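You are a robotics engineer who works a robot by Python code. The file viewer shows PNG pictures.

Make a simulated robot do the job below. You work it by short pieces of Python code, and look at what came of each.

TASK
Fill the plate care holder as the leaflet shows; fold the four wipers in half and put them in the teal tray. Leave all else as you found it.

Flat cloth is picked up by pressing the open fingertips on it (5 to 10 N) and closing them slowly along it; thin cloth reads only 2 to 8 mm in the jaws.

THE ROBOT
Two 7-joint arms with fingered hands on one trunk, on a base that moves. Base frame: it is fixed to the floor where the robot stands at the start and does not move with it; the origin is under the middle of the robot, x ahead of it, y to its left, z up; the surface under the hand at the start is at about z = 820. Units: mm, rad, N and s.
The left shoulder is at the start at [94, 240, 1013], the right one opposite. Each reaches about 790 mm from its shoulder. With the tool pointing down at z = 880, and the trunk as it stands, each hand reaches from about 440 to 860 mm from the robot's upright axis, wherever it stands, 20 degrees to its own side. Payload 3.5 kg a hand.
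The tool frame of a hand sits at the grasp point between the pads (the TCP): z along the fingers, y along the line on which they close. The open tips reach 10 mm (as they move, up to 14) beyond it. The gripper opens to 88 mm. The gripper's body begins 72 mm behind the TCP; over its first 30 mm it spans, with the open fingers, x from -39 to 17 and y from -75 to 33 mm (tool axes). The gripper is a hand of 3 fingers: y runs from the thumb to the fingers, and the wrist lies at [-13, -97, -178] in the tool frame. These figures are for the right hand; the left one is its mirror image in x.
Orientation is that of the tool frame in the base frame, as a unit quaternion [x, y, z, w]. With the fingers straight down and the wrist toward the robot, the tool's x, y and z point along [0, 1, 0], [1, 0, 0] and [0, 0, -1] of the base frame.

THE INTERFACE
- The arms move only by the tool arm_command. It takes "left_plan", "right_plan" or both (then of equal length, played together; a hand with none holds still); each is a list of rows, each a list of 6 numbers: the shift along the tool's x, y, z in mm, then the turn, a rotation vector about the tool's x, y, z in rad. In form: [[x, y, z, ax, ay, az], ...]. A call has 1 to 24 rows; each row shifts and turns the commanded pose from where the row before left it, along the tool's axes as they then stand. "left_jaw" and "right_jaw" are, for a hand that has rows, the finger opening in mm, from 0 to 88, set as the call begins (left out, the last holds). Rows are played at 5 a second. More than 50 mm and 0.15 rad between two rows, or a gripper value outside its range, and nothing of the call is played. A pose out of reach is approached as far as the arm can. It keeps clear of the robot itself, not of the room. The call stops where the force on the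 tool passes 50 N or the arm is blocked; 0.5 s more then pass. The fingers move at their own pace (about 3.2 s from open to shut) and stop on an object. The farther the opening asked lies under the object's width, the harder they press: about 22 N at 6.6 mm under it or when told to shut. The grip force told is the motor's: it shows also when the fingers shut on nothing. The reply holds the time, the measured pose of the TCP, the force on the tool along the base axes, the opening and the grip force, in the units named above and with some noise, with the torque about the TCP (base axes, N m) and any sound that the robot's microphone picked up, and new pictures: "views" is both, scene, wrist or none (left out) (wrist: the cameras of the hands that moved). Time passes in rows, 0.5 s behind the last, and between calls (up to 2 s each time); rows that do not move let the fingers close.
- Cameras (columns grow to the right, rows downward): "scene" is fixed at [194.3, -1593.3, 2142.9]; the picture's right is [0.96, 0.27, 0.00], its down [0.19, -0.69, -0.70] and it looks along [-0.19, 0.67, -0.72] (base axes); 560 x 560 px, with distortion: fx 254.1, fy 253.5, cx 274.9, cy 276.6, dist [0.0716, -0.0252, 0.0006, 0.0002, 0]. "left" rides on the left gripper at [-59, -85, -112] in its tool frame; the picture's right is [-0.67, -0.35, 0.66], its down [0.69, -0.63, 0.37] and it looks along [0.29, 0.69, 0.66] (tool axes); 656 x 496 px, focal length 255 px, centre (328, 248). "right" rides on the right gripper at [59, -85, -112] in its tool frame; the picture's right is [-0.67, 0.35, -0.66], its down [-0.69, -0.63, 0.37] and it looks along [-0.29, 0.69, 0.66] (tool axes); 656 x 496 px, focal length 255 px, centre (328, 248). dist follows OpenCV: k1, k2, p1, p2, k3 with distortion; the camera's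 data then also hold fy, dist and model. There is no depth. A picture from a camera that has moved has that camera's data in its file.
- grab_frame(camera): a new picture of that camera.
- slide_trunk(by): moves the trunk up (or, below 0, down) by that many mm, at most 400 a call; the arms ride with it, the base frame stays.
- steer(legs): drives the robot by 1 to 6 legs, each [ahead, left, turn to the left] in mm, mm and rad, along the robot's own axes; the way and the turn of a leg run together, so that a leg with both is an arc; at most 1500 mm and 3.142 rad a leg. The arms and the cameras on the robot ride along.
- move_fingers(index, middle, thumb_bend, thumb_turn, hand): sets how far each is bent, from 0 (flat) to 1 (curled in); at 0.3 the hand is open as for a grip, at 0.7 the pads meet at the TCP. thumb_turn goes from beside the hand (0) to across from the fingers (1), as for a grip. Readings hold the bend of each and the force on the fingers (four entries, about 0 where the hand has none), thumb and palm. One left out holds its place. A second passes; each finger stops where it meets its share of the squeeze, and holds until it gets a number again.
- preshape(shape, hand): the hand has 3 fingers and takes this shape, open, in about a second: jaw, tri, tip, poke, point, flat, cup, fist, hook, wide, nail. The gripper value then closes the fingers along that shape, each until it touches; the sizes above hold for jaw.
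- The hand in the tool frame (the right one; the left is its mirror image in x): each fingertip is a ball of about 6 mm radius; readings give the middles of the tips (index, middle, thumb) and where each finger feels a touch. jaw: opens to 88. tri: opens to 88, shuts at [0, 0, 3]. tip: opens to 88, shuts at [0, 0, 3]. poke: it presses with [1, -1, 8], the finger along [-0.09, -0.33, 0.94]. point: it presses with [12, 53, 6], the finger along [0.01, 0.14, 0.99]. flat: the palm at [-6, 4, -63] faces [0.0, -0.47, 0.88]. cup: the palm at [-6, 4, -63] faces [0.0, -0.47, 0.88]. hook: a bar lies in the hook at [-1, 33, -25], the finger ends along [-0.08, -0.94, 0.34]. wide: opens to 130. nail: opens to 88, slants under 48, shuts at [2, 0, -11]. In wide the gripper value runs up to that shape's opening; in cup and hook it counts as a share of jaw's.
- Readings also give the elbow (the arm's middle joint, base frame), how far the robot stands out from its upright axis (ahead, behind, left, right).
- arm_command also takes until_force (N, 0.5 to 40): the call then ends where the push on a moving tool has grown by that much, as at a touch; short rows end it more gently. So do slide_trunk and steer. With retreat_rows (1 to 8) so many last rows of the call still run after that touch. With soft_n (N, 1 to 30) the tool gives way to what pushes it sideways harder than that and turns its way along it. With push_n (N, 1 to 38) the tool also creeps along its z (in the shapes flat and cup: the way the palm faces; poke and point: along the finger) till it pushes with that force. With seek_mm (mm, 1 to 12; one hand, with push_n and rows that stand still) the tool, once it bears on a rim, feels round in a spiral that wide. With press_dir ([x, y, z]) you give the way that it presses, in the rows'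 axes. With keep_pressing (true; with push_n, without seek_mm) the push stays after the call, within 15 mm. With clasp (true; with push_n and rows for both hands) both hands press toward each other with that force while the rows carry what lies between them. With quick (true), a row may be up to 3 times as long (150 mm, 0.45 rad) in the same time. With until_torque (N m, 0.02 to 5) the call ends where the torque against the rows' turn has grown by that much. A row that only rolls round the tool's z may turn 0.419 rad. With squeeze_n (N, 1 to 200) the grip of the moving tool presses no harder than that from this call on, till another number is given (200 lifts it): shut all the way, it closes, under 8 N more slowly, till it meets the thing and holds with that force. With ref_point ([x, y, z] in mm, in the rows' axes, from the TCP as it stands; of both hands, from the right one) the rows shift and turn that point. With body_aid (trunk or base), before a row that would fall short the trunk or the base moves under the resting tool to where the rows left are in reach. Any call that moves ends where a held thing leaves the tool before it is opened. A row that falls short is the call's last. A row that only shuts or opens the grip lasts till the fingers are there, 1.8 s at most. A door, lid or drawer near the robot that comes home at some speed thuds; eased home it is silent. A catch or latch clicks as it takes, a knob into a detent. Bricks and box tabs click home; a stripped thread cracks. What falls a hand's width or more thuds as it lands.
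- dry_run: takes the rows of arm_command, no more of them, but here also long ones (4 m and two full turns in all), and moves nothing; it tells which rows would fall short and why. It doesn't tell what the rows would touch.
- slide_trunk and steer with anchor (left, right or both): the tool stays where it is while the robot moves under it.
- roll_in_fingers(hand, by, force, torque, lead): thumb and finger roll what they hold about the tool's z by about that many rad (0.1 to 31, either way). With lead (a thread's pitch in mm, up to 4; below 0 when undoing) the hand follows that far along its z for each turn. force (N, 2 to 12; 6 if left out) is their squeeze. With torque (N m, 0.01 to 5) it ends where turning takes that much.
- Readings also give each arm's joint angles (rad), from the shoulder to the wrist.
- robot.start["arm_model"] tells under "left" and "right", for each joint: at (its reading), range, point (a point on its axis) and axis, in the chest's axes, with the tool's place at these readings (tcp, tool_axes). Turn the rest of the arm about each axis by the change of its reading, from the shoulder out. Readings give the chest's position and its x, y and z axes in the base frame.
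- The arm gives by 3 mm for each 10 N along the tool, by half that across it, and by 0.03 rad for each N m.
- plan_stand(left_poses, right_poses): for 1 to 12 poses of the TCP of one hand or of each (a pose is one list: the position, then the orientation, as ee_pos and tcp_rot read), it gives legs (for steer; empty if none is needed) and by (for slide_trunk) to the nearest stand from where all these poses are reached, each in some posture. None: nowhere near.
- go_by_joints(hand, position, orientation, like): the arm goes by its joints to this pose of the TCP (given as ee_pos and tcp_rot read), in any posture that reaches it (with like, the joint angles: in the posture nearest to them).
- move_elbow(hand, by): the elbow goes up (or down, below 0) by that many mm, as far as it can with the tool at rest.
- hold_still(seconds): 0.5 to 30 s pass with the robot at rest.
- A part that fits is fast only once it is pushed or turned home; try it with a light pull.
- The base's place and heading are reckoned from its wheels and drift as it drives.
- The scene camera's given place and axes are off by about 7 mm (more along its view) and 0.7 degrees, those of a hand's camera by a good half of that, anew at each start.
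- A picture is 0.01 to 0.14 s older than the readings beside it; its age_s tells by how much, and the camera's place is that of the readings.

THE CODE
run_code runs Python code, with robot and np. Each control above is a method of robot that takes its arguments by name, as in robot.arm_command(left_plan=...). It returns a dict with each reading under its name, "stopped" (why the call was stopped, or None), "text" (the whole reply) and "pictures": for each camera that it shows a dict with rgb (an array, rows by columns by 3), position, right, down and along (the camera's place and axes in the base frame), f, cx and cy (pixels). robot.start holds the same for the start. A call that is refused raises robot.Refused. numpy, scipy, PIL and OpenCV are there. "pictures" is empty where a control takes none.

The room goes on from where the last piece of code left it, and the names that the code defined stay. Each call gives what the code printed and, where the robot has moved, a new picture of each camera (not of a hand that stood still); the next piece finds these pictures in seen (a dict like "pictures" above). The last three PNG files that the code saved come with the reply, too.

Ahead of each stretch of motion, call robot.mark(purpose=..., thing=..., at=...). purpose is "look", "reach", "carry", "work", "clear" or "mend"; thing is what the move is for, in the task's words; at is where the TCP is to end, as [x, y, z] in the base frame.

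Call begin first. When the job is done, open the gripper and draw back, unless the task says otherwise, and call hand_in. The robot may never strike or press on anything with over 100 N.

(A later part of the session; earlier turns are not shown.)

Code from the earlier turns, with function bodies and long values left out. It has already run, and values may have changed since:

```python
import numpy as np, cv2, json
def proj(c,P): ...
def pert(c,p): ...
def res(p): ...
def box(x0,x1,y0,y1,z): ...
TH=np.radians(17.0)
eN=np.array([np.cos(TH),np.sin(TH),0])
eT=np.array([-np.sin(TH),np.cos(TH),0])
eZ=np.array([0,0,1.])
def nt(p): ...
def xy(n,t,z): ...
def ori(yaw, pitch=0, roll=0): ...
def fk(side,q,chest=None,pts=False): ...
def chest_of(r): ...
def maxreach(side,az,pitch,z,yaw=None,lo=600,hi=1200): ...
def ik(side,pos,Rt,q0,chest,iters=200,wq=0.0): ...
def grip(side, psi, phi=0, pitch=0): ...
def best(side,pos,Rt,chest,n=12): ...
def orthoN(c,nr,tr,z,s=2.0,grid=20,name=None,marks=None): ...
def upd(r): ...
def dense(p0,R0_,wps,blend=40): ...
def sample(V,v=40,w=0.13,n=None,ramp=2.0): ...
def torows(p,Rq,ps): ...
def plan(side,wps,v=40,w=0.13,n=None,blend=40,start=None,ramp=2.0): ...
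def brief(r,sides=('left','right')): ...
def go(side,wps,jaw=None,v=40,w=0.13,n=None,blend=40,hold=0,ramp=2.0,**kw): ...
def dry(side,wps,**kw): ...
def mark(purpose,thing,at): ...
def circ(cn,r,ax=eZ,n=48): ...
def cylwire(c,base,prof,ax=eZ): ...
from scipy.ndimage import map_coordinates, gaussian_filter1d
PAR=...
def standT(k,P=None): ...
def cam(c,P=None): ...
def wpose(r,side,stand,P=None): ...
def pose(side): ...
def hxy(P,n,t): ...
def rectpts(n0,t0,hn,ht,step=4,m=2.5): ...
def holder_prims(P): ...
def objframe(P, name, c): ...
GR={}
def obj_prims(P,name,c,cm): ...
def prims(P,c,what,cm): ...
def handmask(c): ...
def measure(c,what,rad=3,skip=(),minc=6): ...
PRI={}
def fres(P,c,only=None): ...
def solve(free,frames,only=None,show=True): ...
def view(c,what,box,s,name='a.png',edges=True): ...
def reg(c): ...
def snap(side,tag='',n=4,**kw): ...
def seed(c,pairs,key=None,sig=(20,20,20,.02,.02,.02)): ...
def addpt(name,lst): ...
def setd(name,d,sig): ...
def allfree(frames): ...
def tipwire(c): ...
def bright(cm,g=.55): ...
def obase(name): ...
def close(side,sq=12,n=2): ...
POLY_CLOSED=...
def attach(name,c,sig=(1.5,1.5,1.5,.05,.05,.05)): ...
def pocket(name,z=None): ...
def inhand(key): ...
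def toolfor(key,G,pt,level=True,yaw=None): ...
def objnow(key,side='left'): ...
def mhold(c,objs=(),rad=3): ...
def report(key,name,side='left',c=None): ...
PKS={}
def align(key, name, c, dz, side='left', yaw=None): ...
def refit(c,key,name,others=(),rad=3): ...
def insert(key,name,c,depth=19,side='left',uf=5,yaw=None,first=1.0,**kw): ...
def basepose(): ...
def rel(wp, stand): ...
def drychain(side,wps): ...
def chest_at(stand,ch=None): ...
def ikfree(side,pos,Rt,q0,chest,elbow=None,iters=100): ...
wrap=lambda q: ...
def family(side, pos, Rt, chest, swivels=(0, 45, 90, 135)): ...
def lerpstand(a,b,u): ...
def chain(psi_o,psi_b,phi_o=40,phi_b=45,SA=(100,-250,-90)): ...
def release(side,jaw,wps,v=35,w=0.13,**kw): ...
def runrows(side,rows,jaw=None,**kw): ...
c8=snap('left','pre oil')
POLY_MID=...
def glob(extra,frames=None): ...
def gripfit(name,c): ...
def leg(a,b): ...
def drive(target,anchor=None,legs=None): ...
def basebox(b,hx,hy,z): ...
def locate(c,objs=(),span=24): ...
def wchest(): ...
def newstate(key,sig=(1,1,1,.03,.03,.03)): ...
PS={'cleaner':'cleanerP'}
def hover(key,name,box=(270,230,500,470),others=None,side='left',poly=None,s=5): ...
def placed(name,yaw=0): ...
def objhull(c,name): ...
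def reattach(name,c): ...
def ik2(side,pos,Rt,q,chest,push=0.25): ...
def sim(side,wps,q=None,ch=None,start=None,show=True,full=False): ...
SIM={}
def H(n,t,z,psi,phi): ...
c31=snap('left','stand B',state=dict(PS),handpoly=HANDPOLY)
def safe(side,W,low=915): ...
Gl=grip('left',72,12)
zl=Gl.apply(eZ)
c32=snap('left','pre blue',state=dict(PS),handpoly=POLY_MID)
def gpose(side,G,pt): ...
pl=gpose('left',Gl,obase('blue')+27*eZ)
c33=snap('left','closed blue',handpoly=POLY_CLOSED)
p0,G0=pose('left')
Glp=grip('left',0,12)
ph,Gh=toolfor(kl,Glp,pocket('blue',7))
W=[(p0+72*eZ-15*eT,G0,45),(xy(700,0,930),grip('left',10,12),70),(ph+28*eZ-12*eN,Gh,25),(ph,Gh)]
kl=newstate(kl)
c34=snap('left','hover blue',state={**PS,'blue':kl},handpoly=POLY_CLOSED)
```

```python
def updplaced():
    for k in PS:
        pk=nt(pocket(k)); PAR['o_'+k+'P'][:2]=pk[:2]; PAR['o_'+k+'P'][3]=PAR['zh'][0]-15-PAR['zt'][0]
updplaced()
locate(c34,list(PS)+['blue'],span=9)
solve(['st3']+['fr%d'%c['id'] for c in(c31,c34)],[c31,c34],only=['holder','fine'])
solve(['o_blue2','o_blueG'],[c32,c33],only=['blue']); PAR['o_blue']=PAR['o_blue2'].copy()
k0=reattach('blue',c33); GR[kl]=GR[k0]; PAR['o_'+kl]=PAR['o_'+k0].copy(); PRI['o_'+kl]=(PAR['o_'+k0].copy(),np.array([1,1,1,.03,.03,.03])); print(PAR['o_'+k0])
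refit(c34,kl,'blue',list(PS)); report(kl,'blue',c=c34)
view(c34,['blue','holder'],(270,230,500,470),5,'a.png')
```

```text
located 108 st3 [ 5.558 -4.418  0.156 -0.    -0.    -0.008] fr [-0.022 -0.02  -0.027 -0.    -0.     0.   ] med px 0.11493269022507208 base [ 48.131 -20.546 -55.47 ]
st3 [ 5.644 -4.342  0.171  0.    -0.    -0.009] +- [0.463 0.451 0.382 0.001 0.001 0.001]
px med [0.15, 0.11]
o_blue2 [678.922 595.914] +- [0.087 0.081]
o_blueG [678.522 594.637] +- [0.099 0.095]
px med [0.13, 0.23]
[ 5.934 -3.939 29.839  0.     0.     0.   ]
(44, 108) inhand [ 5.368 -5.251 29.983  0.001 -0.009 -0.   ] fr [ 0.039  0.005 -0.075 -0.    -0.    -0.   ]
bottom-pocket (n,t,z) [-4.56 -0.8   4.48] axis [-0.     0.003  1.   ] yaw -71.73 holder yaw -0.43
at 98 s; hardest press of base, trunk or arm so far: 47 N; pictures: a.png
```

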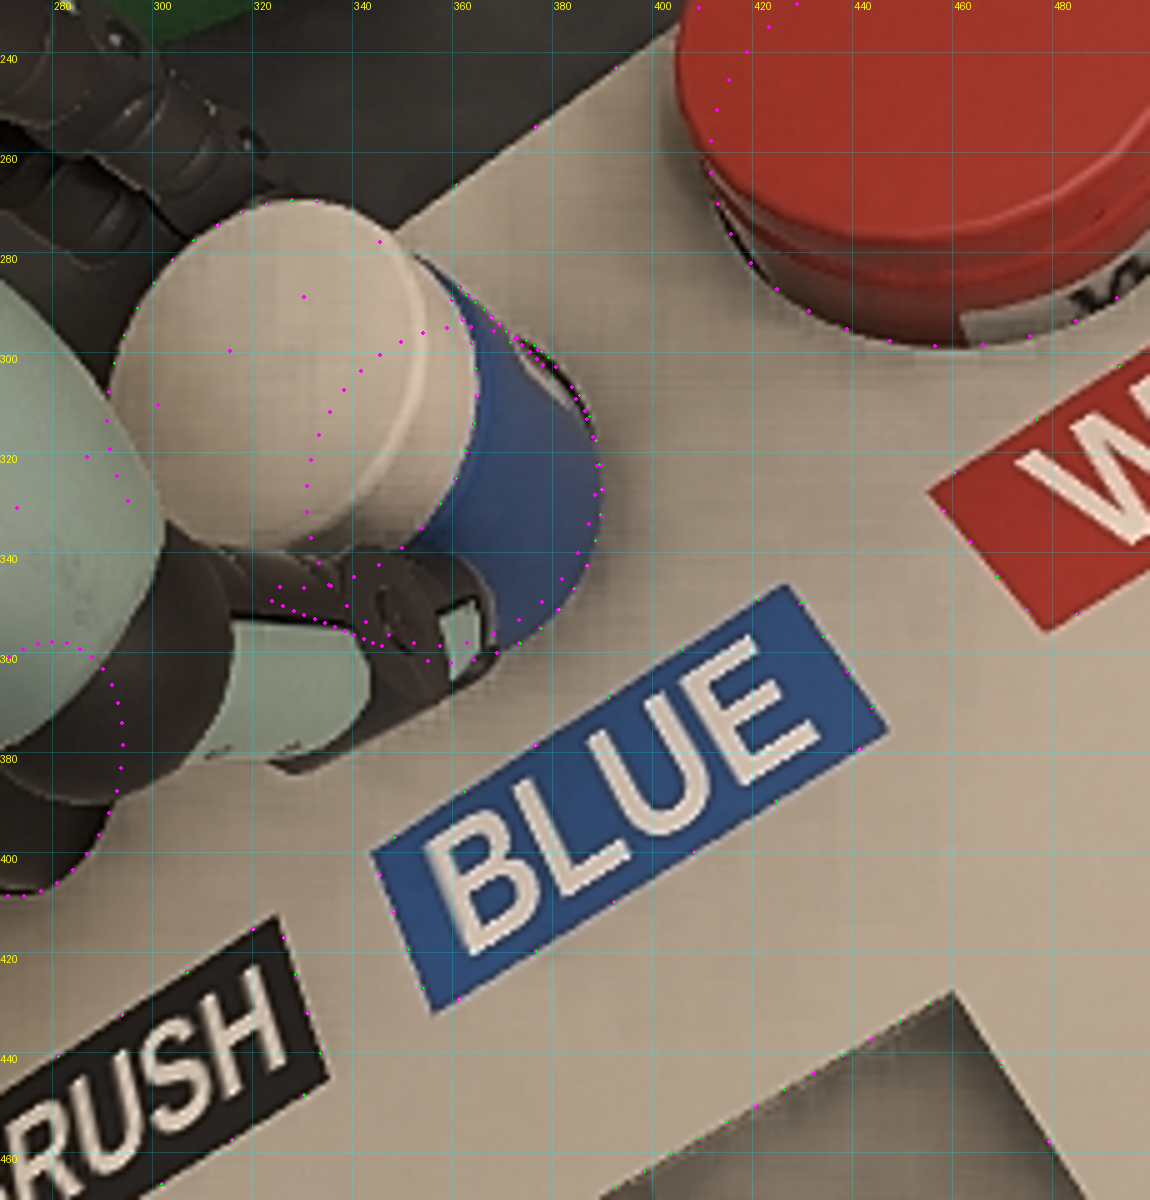

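```python
def refit(c,key,name,others=(),rad=3,skip=()):
    for it in range(2):
        n=(measure(c,[name],rad=rad+1 if it==0 else 2,skip=skip),mhold(c,[name]+list(others),rad=rad))
        solve(['o_'+key,'fr%d'%c['id']],[c],show=False)
    print(n,'inhand',PAR['o_'+key],'fr',PAR['fr%d'%c['id']])
def mouth(key,name,c,poly,box=(270,230,500,470),yaw=None,skip=(),s=5):
    p1,G1=align(key,name,c,2.5,yaw=yaw); go('left',[(p1,G1)],n=3)
    key=newstate(key,(.3,.3,.3,.006,.006,.006)); c=snap('left','mouth '+name,state={**PS,name:key},handpoly=poly)
    refit(c,key,name,list(PS),rad=2,skip=skip); report(key,name,'left',c); view(c,[name,'holder'],box,s,'a.png'); return key,c
kl,c35=mouth(kl,'blue',c34,POLY_CLOSED,skip=('side',))
if np.linalg.norm((PKS['b']-PKS['blue'])[:2])<1.2:
    r=insert(kl,'blue',c35,17)
    c36=snap('left','in blue',state={**PS,'blue':kl},handpoly=POLY_CLOSED); view(c36,['blue','holder'],(270,230,500,470),4,'b.png')
```

```text
bottom-pocket (n,t,z) [-4.56 -0.8   4.48] axis [-0.     0.003  1.   ] yaw -71.73 holder yaw -0.43
t 98.3 stopped: None
left nt [798.8 -24.9 876.4] F [-0.2, -0.3, -1.9] w 30.6 g 11.9 ff [7.8, 3.7, 0.0, 0.0, 11.3, 0.0] elbow [ 516.  246. 1033.] q [-0.632, 1.496, 0.984, 1.799, 1.553, -1.34, 1.525]
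{'left_touch': [[-3.8, 15.2, 3.0], [7.7, 13.5, 2.1], [0.4, -23.6, 2.3]], "left joints allow a turn about the tool's z of": [2.094, -1.396], 'hardest press of base, trunk or arm so far': '47 N', 'stops so far': 1}
(29, 96) inhand [ 5.195 -5.416 30.024 -0.002 -0.011 -0.   ] fr [ 0.255  0.017 -0.119 -0.001 -0.    -0.   ]
bottom-pocket (n,t,z) [-0.09 -0.88  2.18] axis [0.001 0.006 1.   ] yaw -71.64 holder yaw -0.43
bottom-pocket (n,t,z) [-0.09 -0.88  2.18] axis [0.001 0.006 1.   ] yaw -71.64 holder yaw -0.43
t 100.7 stopped: stopped in row 7 (left hand): the force on the tool changed by as much as was asked; the commanded pose now lies on the row's line, as far along as the tool got
left nt [799.2 -24.1 860.2] F [1.3, -1.6, 0.5] w 30.6 g 11.7 ff [8.0, 3.8, 0.0, 0.1, 11.9, 0.1] elbow [ 516.  246. 1031.] q [-0.628, 1.496, 0.93, 1.801, 1.513, -1.295, 1.531]
{'left_touch': [[-3.8, 14.1, 3.2], [7.6, 13.3, 3.0], [-0.3, -24.4, 2.0]], "left joints allow a turn about the tool's z of": [2.094, -1.396], 'hardest press of base, trunk or arm so far': '47 N', 'stops so far': 1, 'stopped in row 7 (left hand)': "the force on the tool changed by as much as was asked; the commanded pose now lies on the row's line, as far along as the tool got"}
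depth reached -14.0
at 101 s; hardest press of base, trunk or arm so far: 47 N; pictures: scene, left, a.png, b.png
```

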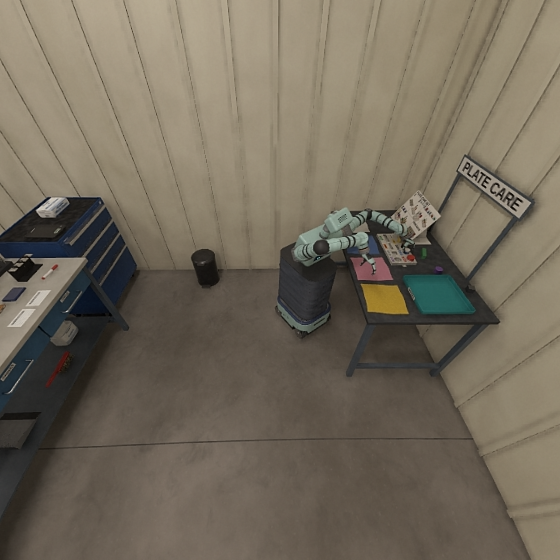

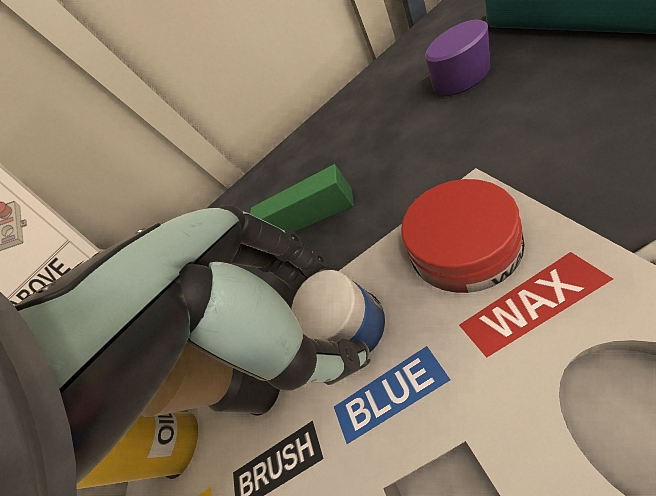

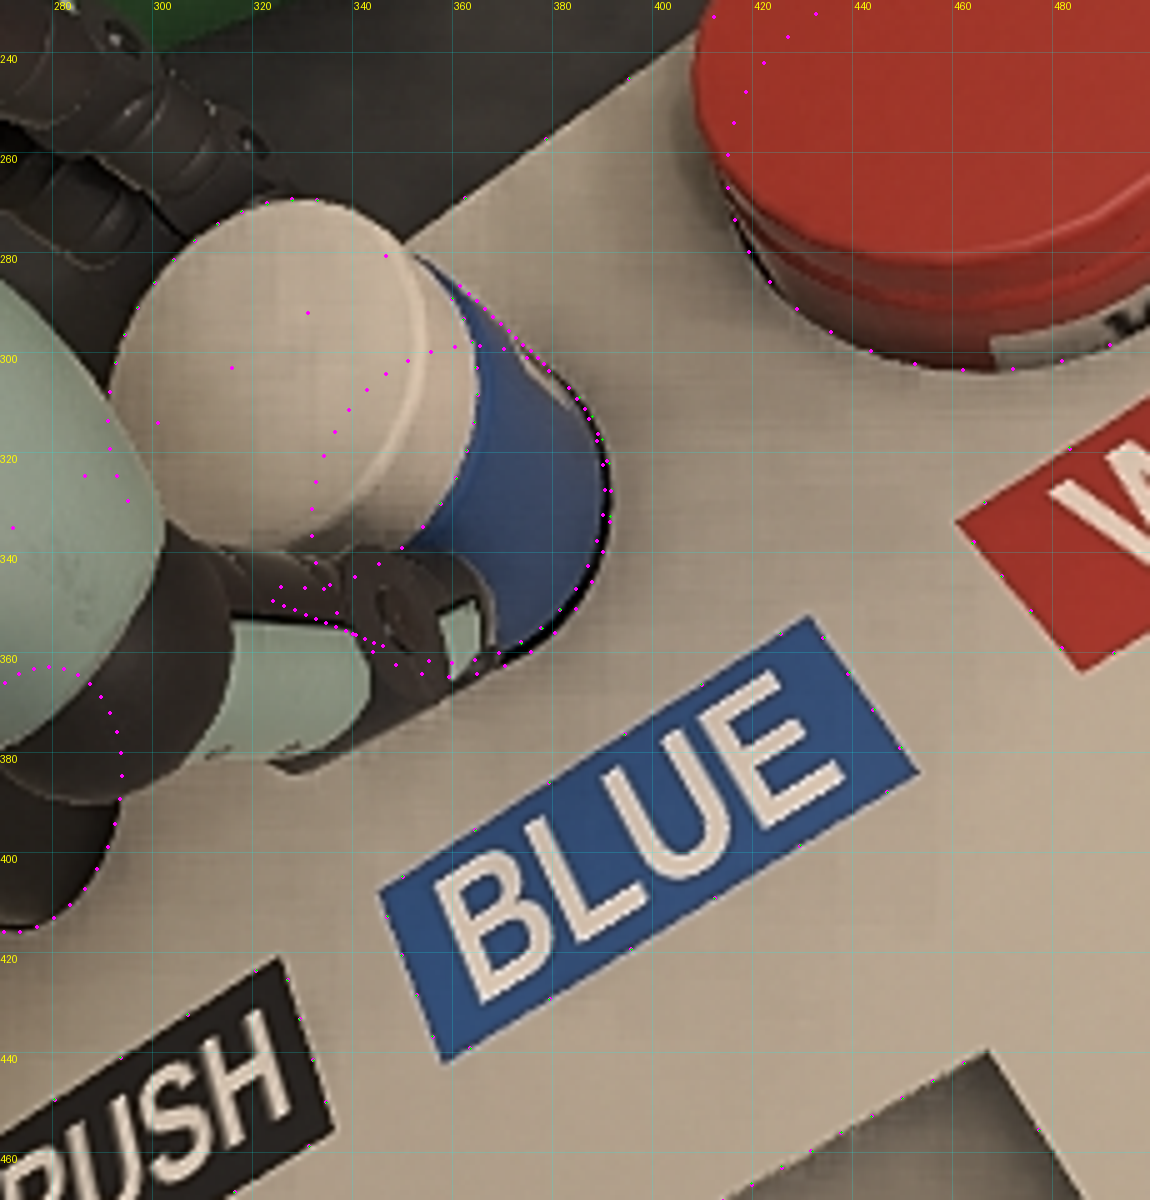

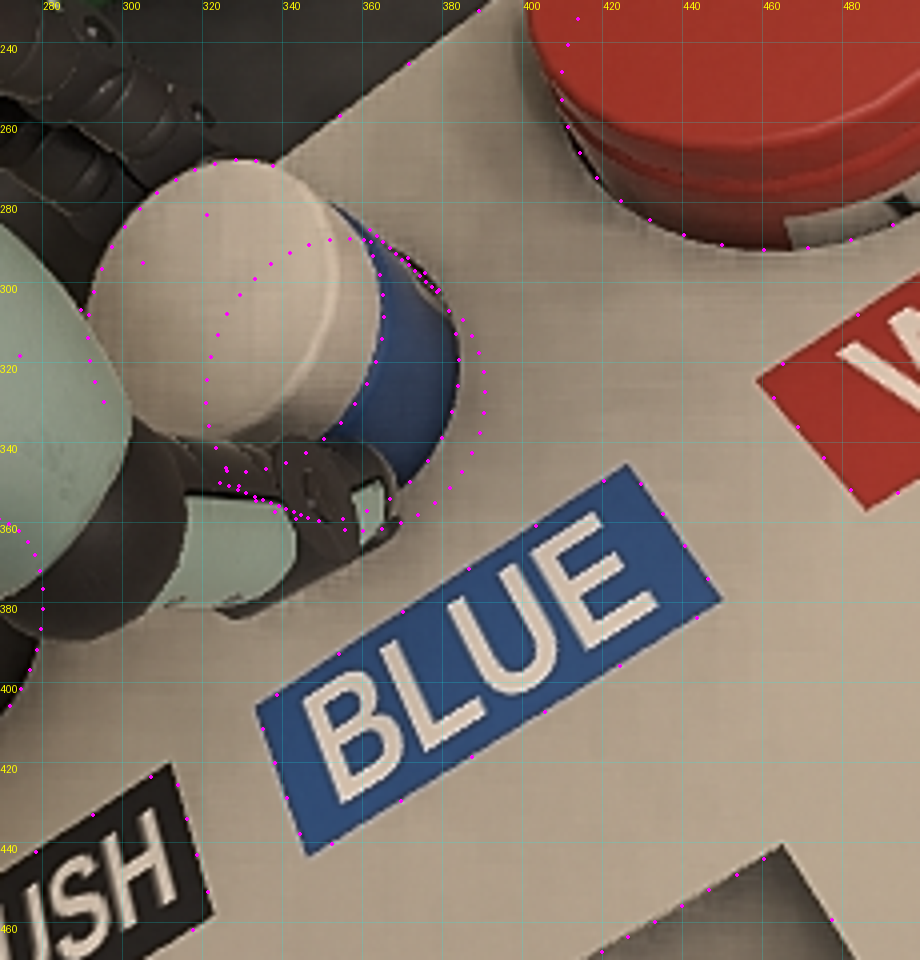

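```python
placed('blue')
p0,G0=pose('left'); pr=p0+60*eZ-4*eT
Gf=grip('left',np.degrees(PAR['o_fine'][2])+90,8); pf=gpose('left',Gf,obase('fine')+24*eZ); zf=Gf.apply(eZ)
W=[(xy(685,-10,935),grip('left',8,12),60),(xy(690,330,935),grip('left',55,10),90),(pf-65*zf,Gf)]
safe('left',[(pr,G0)]+W+[(pf,Gf)])
mark('clear','blue tin',pr)
r=release('left',54,[(pr,G0)],v=30)
c37=snap('left','left blue',state=dict(PS),handpoly=POLY_MID)
mark('reach','fine stone',pf)
r=go('left',W,v=45,jaw=42)
c38=snap('left','pre fine',state=dict(PS),handpoly=POLY_MID)
PAR['o_fine2']=PAR['o_fine'].copy(); c38['state']['fine']='fine2'
for it in range(2): print(measure(c38,['fine'],rad=4-2*it,minc=4)); solve(['o_fine2'],[c38],only=['fine'],show=it==1)
print(PAR['o_fine']); view(c38,['fine'],(280,230,560,480),4,'a.png')
```

```text
elbow lowest 971 err 0.1 q [-0.62  1.18  1.37  0.76  1.11 -1.59  1.56] | every row is in reach
t 103.1 stopped: None
left nt [798.5 -27.4 920.1] F [-0.2, -1.0, -1.3] w 55.4 g 0.0 ff [0.0, 0.0, 0.0, 0.0, 0.1, 0.1] elbow [ 521.  240. 1041.] q [-0.625, 1.525, 1.105, 1.768, 1.663, -1.491, 1.527]
{"left joints allow a turn about the tool's z of": [1.92, -1.222], 'hardest press of base, trunk or arm so far': '47 N', 'stops so far': 1}
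t 107.2 stopped: None
left nt [752.6 522.3 914.5] F [0.8, -0.4, -2.0] w 41.7 g 0.1 ff [0.0, 0.0, 0.1, 0.1, 0.0, 0.1] elbow [ 454.  300. 1020.] q [-0.782, 1.23, 1.513, 0.744, 1.227, -1.686, 1.546]
{"left joints allow a turn about the tool's z of": [1.222, -0.349], 'hardest press of base, trunk or arm so far': '47 N', 'stops so far': 1}
68
48
o_fine2 [770.739 512.495  -0.17 ] +- [0.095 0.086 0.005]
px med [0.07]
[768.468 512.761  -0.162]
at 107 s; hardest press of base, trunk or arm so far: 47 N; pictures: scene, left, a.png
```

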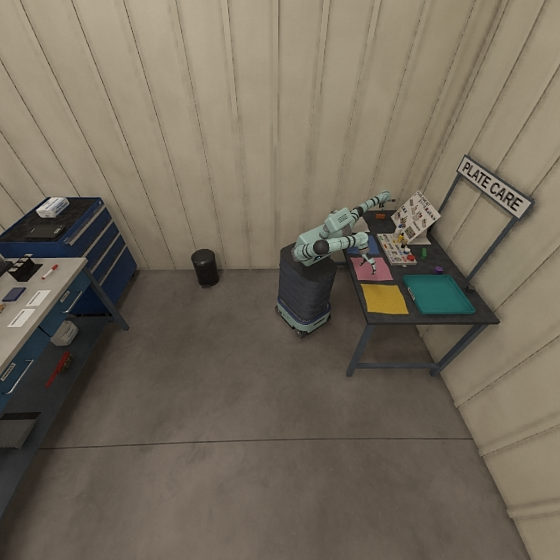

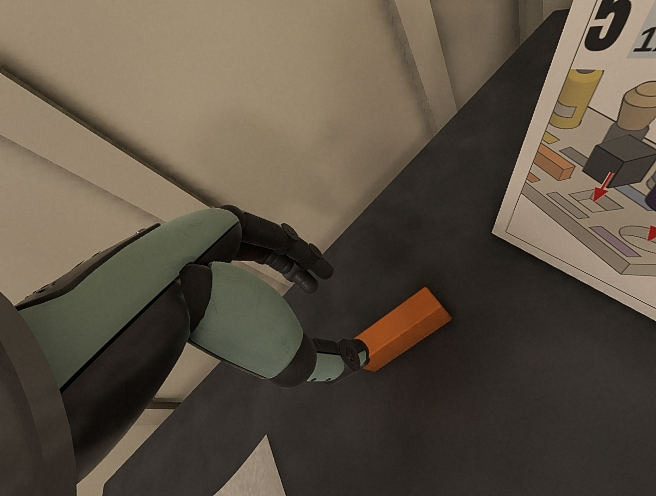

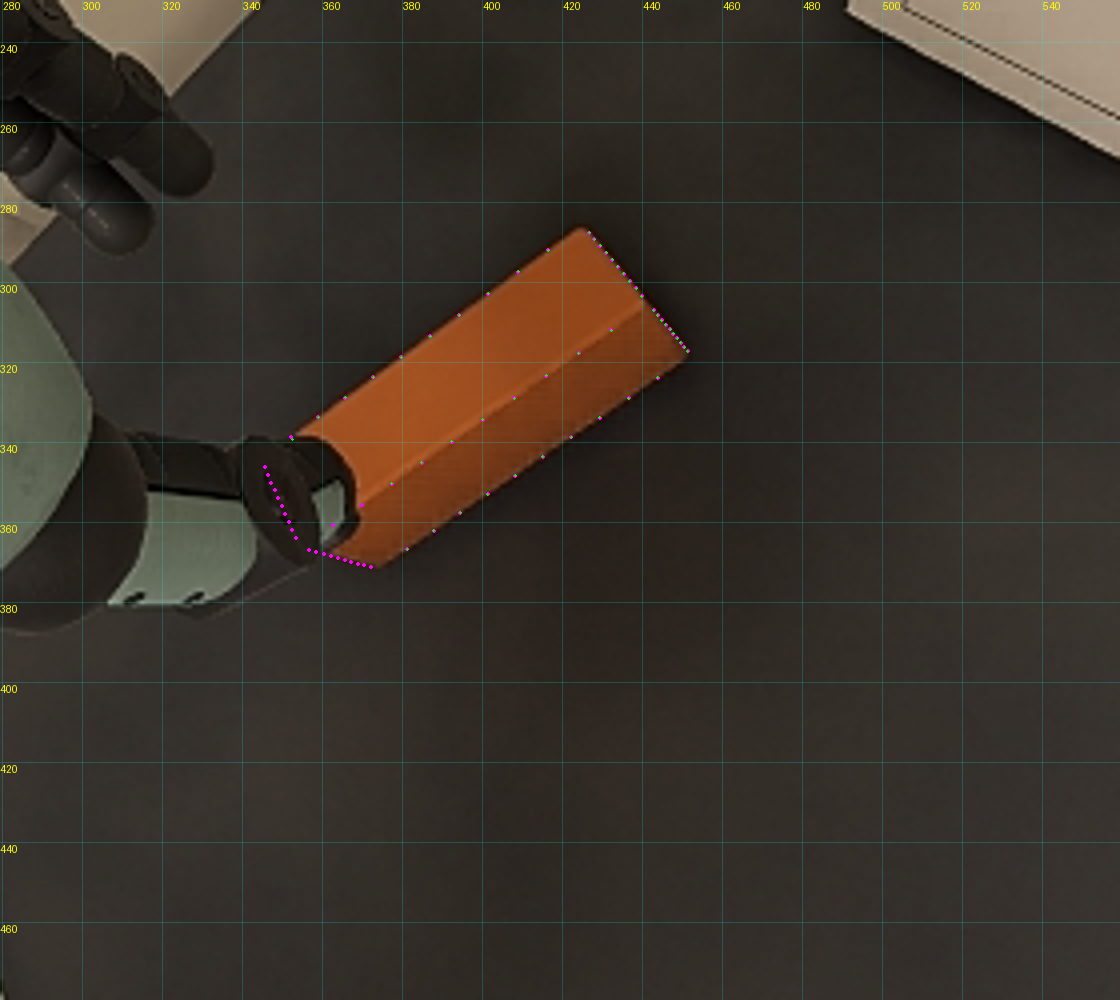

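```python
PAR['o_fine']=PAR['o_fine2'].copy()
Gf=grip('left',np.degrees(PAR['o_fine'][2])+90,8); pf=gpose('left',Gf,obase('fine')+24*eZ)
r=go('left',[(pf,Gf)],v=25,jaw=38)
r=close('left',14,3)
POLY_THIN=np.array([(0,290),(60,250),(150,218),(215,200),(250,205),(310,235),(335,270),(322,285),(296,300),(303,322),(340,318),(356,325),(360,345),(352,358),(336,366),(290,385),(190,350),(80,496),(0,496)],np.int32)
c39=snap('left','closed fine',handpoly=POLY_THIN)
kf=gripfit('fine',c39)
view(c39,['fine'],(250,200,470,420),5,'a.png')
```

```text
t 108.7 stopped: None
left nt [763.5 519.1 851. ] F [-0.1, 0.4, -0.8] w 38.1 g 0.1 ff [0.0, 0.0, 0.1, 0.0, 0.0, 0.0] elbow [456. 298. 987.] q [-0.649, 1.18, 1.349, 0.752, 1.147, -1.553, 1.548]
{"left joints allow a turn about the tool's z of": [1.222, -0.175], 'hardest press of base, trunk or arm so far': '47 N', 'stops so far': 1}
t 110.6 stopped: None
left nt [763.7 519.2 850.7] F [-0.3, 0.5, -0.7] w 13.1 g 13.8 ff [8.4, 4.7, 0.0, 0.0, 12.9, 0.0] elbow [455. 298. 987.] q [-0.649, 1.178, 1.349, 0.752, 1.147, -1.553, 1.548]
{'left_mean force': [-0.2, 0.68, -0.5], 'left_touch': [[-5.5, 7.5, 3.3], [9.2, 7.4, 2.7], [-0.8, -10.9, 2.1]], 'right_mean force': [0.68, -0.75, -0.38], "left joints allow a turn about the tool's z of": [1.222, -0.175], 'hardest press of base, trunk or arm so far': '47 N', 'stops so far': 1}
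[[-6.6, 10.3, 3.2], [8.7, 10.7, 3.2], [0.4, -15.1, 1.0]]
moved [-0.143 -1.652 -0.025]
at 111 s; hardest press of base, trunk or arm so far: 47 N; pictures: scene, left, a.png
```

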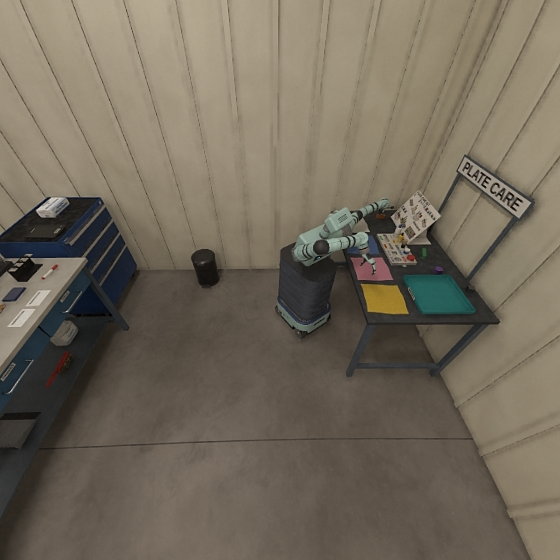

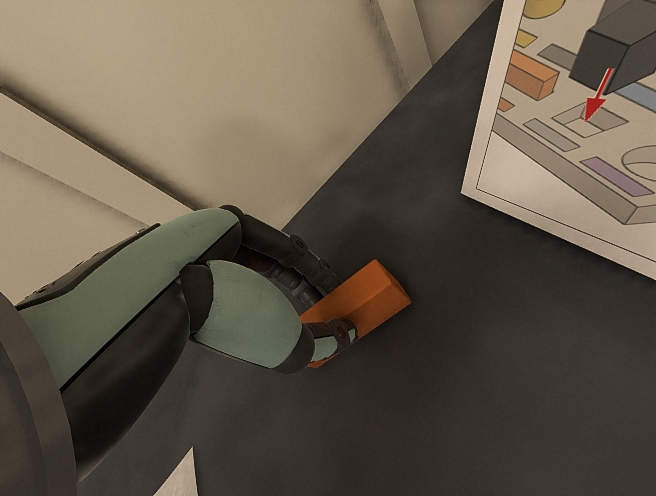

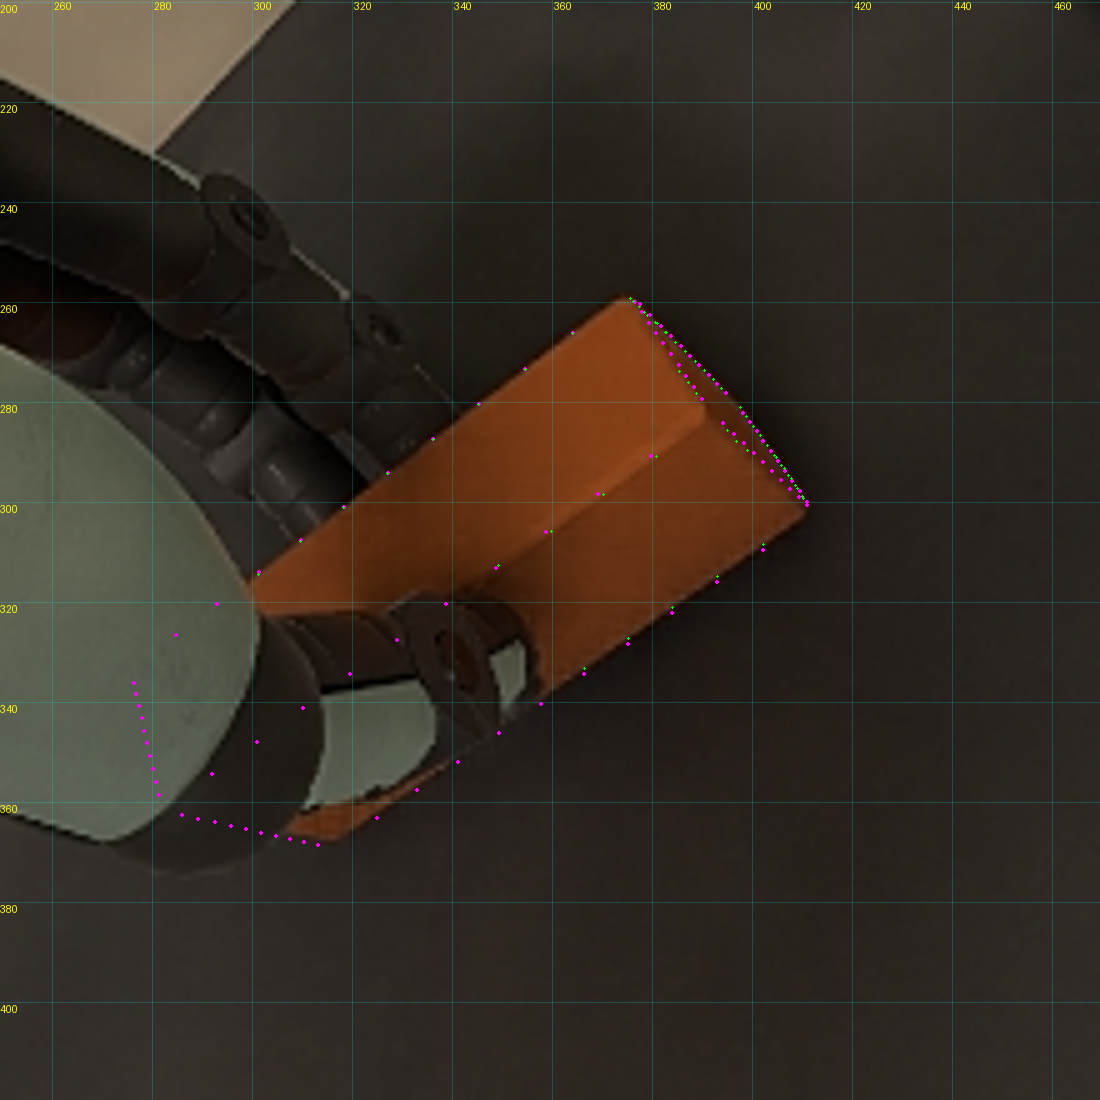

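```python
YS=TH-np.pi/2+PAR['rows'][4]
p0,G0=pose('left')
ph,Gh=toolfor(kf,None,pocket('fine',7),yaw=YS)
W=[(p0+70*eZ-20*eN-10*eT,G0,45),(xy(705,280,935),grip('left',35,8),90),(ph+32*eZ+15*eT,Gh,30),(ph,Gh)]
safe('left',W+[(ph-22*eZ,Gh)],low=912)
mark('carry','fine stone',ph-22*eZ)
r=go('left',W,v=40)
kf,c40=hover(kf,'fine',box=(250,220,480,440),poly=POLY_THIN)
```

```text
elbow lowest 927 err 0.0 q [-0.52  1.01  1.12  2.2   1.56 -1.79  1.54] | every row is in reach
t 114.3 stopped: None
left nt [703.7  60.3 878. ] F [0.7, -1.9, -2.8] w 12.6 g 13.3 ff [8.9, 4.3, 0.0, 0.0, 13.2, 0.1] elbow [436. 303. 947.] q [-0.572, 1.045, 1.199, 2.196, 1.634, -1.805, 1.553]
{'left_touch': [[-6.2, 7.0, 4.0], [8.6, 7.1, 3.0], [0.1, -11.3, 2.4]], "left joints allow a turn about the tool's z of": [1.92, -1.047], 'hardest press of base, trunk or arm so far': '47 N', 'stops so far': 1}
(43, 224) inhand [ 4.658 -4.705 26.525 -0.012 -0.     0.006] fr [ 0.167 -0.078 -0.058 -0.001 -0.001  0.001]
bottom-pocket (n,t,z) [-4.35 -0.55  7.27] axis [ 0.014 -0.004  1.   ] yaw -90.25 holder yaw -0.43
at 114 s; hardest press of base, trunk or arm so far: 47 N; pictures: scene, left, a.png
```

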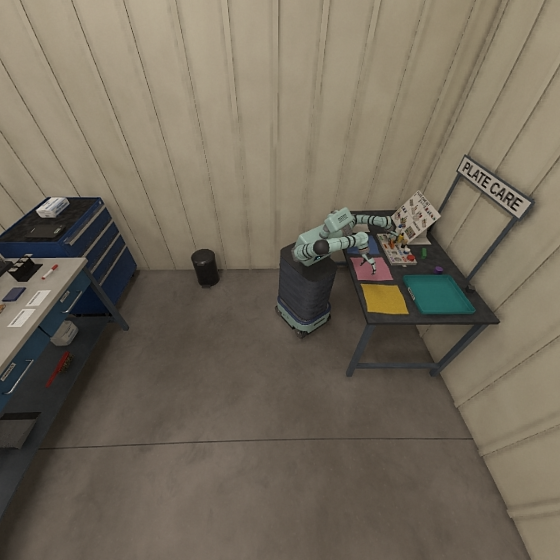

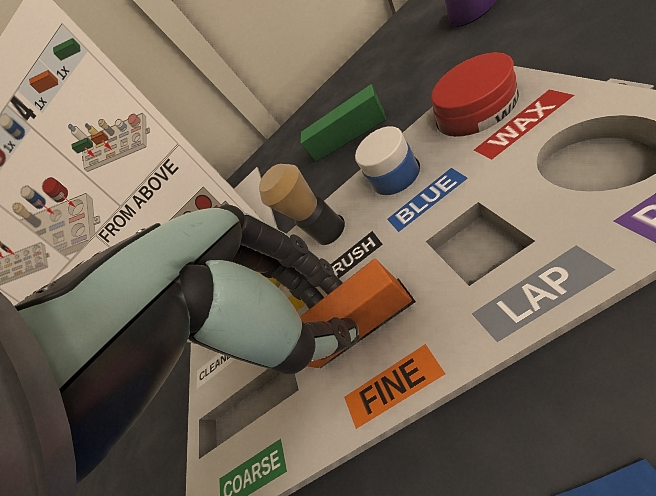

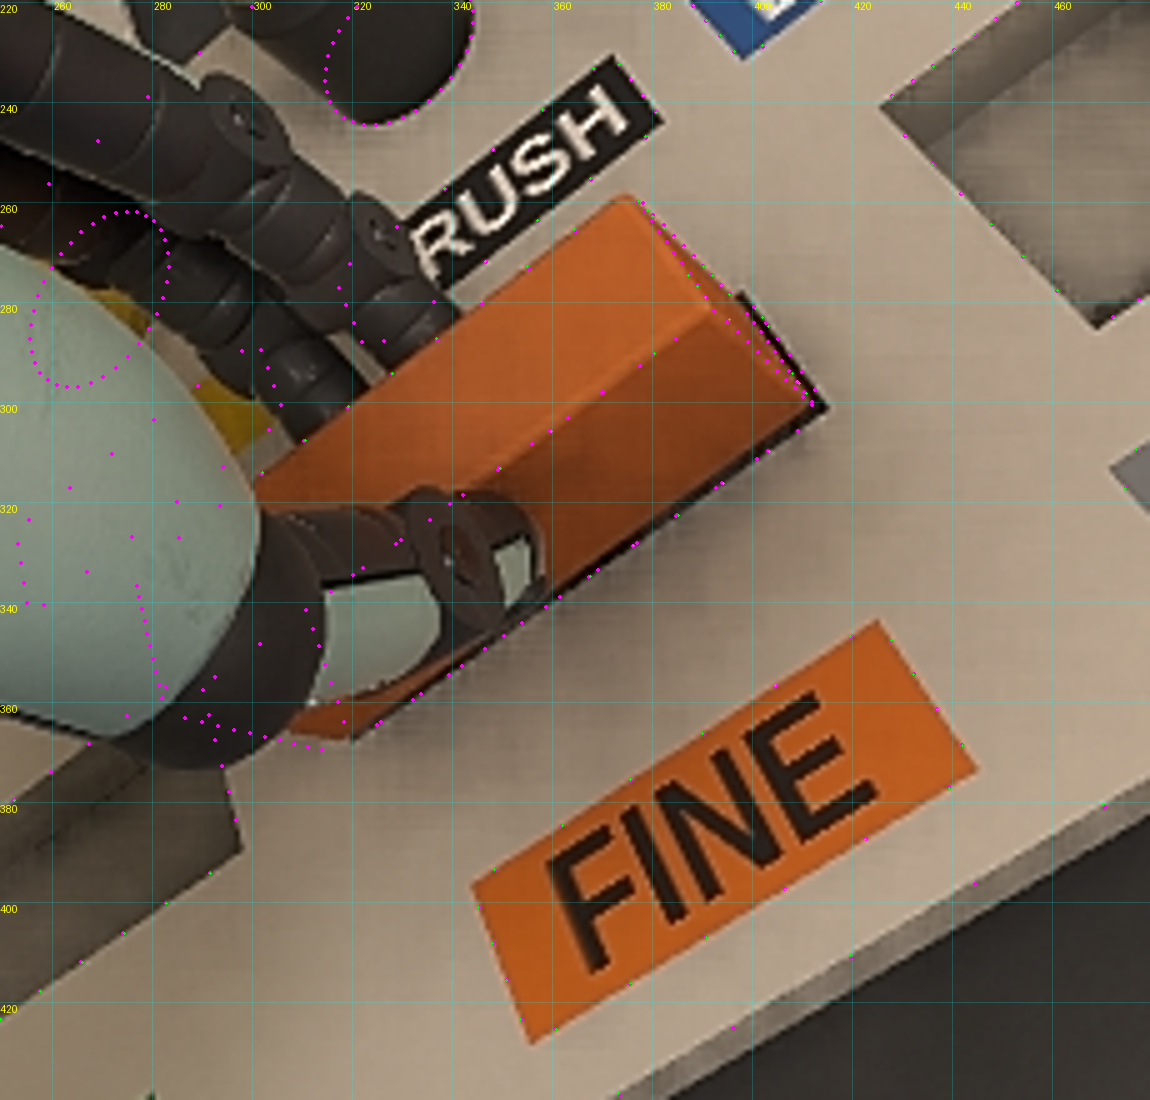

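```python
CHROMA={'fine':np.array([1,0,-1.]),'coarse':np.array([-1,1.3,-.3]),'puck':np.array([.3,-1,.9])}
def mchroma(c,name,rad=3,minc=4,skip=()):
    measure(c,[name],rad=rad,minc=minc,skip=skip); cm=cam(c); img=c['rgb'].astype(float)@CHROMA[name]; hm=handmask(c)
    base,Ro=objframe(PAR,name,c); cen=proj(cm,base+Ro.apply([0,0,16])); ss=np.arange(-rad-2,rad+2.01,.25)
    for k,(p,o,tg,vis) in prims(PAR,c,[name],cm).items():
        if vis!=1 or any(s in k for s in skip): continue
        c['E'].pop(k,None)
        q=proj(cm,p); tn=proj(cm,p+tg*.5)-q; tn/=np.linalg.norm(tn,axis=1)[:,None]; nr=np.stack([-tn[:,1],tn[:,0]],1); nr*=np.sign(np.sum(nr*(q-cen),1))[:,None]
        idx=[];Q=[]
        for i in range(len(p)):
            if not(6<q[i,0]<649 and 6<q[i,1]<489) or hm[int(q[i,1]),int(q[i,0])]: continue
            pts=q[i]+ss[:,None,None]*nr[i]+np.array([-1,0,1])[None,:,None]*tn[i]
            gg=-gaussian_filter1d(map_coordinates(img,[pts[...,1],pts[...,0]],order=1).mean(1),2.0,order=1)*4
            j=8+int(np.argmax(gg[8:-8]))
            if j<=8 or j>=len(ss)-9 or gg[j]<minc: continue
            idx.append(i);Q.append(q[i]+(ss[j]+.125*(gg[j-1]-gg[j+1])/(gg[j-1]-2*gg[j]+gg[j+1]-1e-9))*nr[i])
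        if len(idx)>=2: c['E'][k]=(np.array(idx),np.array(Q),nr[idx])
    return sum(len(v[0]) for k,v in c['E'].items() if k.startswith(name))
def refit(c,key,name,others=(),rad=3,skip=()):
    for it in range(2):
        rr=rad+1 if it==0 else 2
        n=(mchroma(c,name,rr,skip=skip) if name in CHROMA else measure(c,[name],rad=rr,skip=skip),mhold(c,[name]+list(others),rad=rad))
        solve(['o_'+key,'fr%d'%c['id']],[c],show=False)
    print(n,'inhand',PAR['o_'+key],'fr',PAR['fr%d'%c['id']])
POLY_THIN=np.array([(0,290),(60,250),(150,218),(215,200),(250,205),(310,235),(335,268),(320,283),(296,300),(303,320),(340,315),(356,321),(361,340),(346,349),(330,357),(308,361),(300,372),(290,385),(190,350),(80,496),(0,496)],np.int32)
c39['handpoly']=c40['handpoly']=POLY_THIN
k39='fine@9'; GR[k39]=GR['fine@1']; PAR['o_'+k39]=PAR['o_fine@1'].copy(); PRI['o_'+k39]=(PAR['o_fine@1'].copy(),np.array([1,1,.7,.05,.05,.05])); c39['state']={'fine':k39}
for it in range(2):
    for c in(c39,c38,c8,c31): mchroma(c,'fine',3-it)
    solve(['o_'+k39,'d_fine','o_fine2','o_fine'],[c39,c38,c8,c31],only=['fine'],show=it==1)
PAR['o_'+kf]=PAR['o_'+k39].copy(); PRI['o_'+kf]=(PAR['o_'+k39].copy(),np.array([.7,.7,.7,.03,.03,.03]))
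refit(c40,kf,'fine',list(PS)); report(kf,'fine',c=c40)
view(c40,['fine','holder'],(285,245,430,385),8,'a.png');view(c39,['fine'],(285,245,430,385),6,'b.png')
```

```text
o_fine@9 [ 5.194 -1.982 26.421  0.026 -0.008 -0.01 ] +- [0.176 0.257 0.482 0.009 0.005 0.005]
d_fine [37.161  8.837 32.109] +- [0.082 0.054 0.181]
o_fine2 [770.679 512.493  -0.17 ] +- [0.123 0.107 0.005]
o_fine [768.515 512.769  -0.162] +- [0.106 0.064 0.002]
px med [0.12, 0.05, 0.16, 0.14]
(56, 225) inhand [ 4.825 -2.768 27.449  0.033 -0.003  0.011] fr [ 0.149 -0.087 -0.07  -0.001 -0.001  0.001]
bottom-pocket (n,t,z) [-2.41 -0.49  6.33] axis [-0.031 -0.002  1.   ] yaw -89.98 holder yaw -0.43
at 114 s; hardest press of base, trunk or arm so far: 47 N; pictures: a.png, b.png
```

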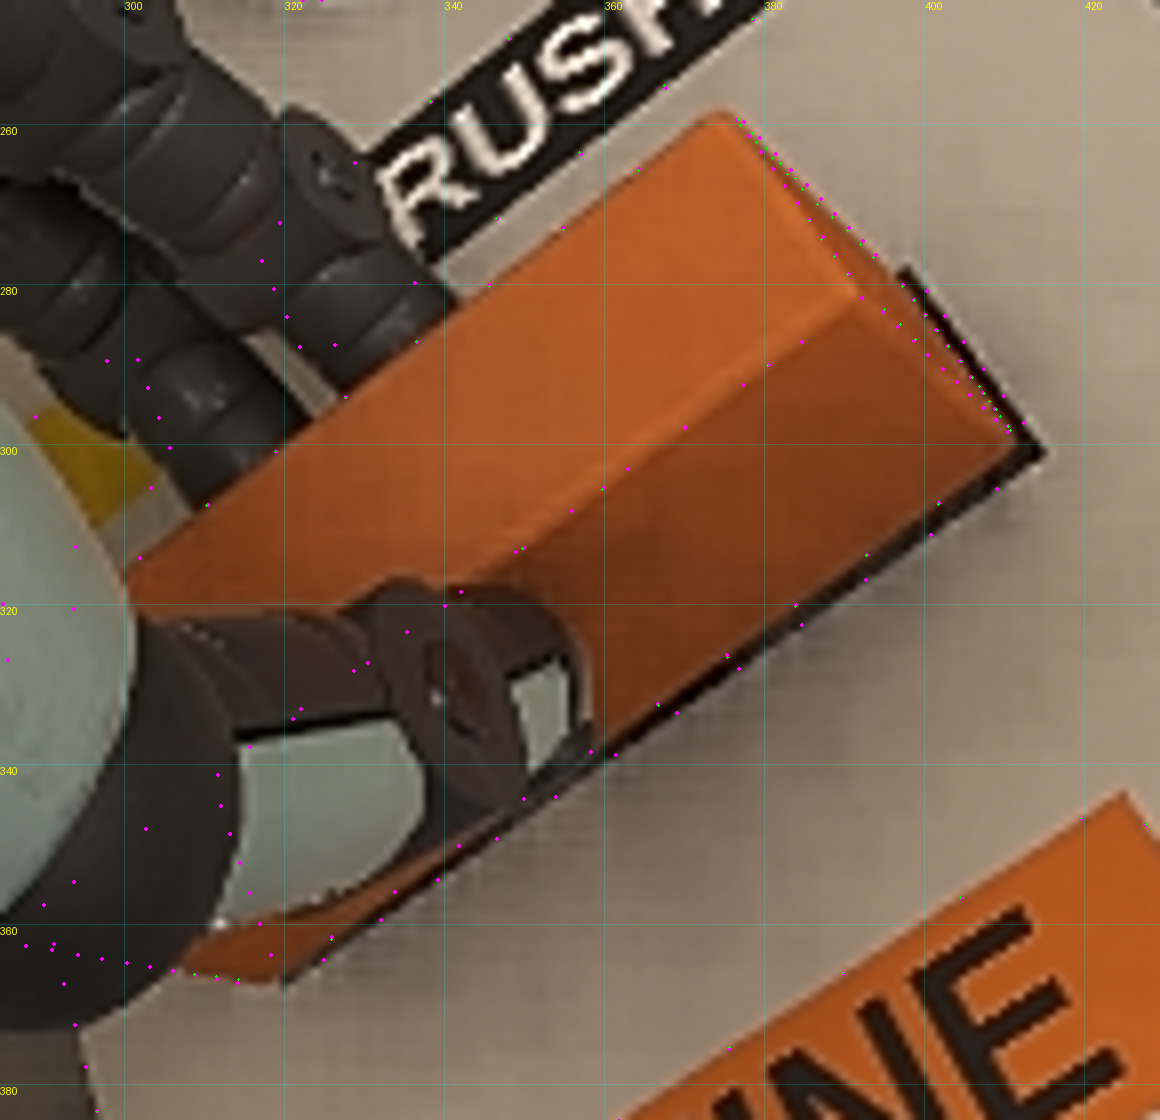

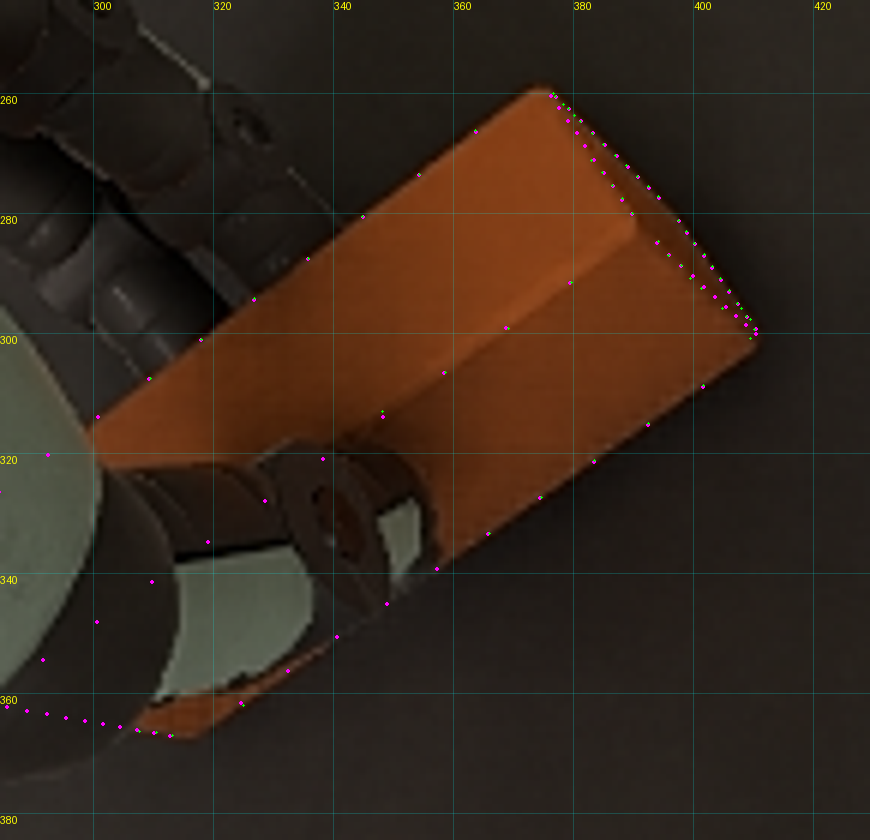

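```python
kf,c41=mouth(kf,'fine',c40,POLY_THIN,box=(285,245,430,385),yaw=YS,s=8)
```

```text
bottom-pocket (n,t,z) [-2.41 -0.49  6.33] axis [-0.031 -0.002  1.   ] yaw -89.98 holder yaw -0.43
t 115.2 stopped: None
left nt [707.3  60.9 873.8] F [0.5, -0.9, -2.1] w 12.6 g 14.2 ff [8.9, 4.3, 0.1, 0.1, 13.2, 0.0] elbow [438. 302. 947.] q [-0.565, 1.054, 1.187, 2.161, 1.653, -1.796, 1.529]
{'left_touch': [[-5.8, 7.3, 3.0], [8.5, 7.0, 3.0], [-0.7, -10.6, 1.5]], "left joints allow a turn about the tool's z of": [1.92, -1.047], 'hardest press of base, trunk or arm so far': '47 N', 'stops so far': 1}
(56, 234) inhand [ 4.817 -2.847 27.606  0.034 -0.004  0.012] fr [ 0.144  0.058 -0.153 -0.001 -0.     0.001]
bottom-pocket (n,t,z) [ 0.34 -0.09  2.07] axis [-0.003  0.004  1.   ] yaw -90.35 holder yaw -0.43
at 115 s; hardest press of base, trunk or arm so far: 47 N; pictures: scene, left, a.png
```

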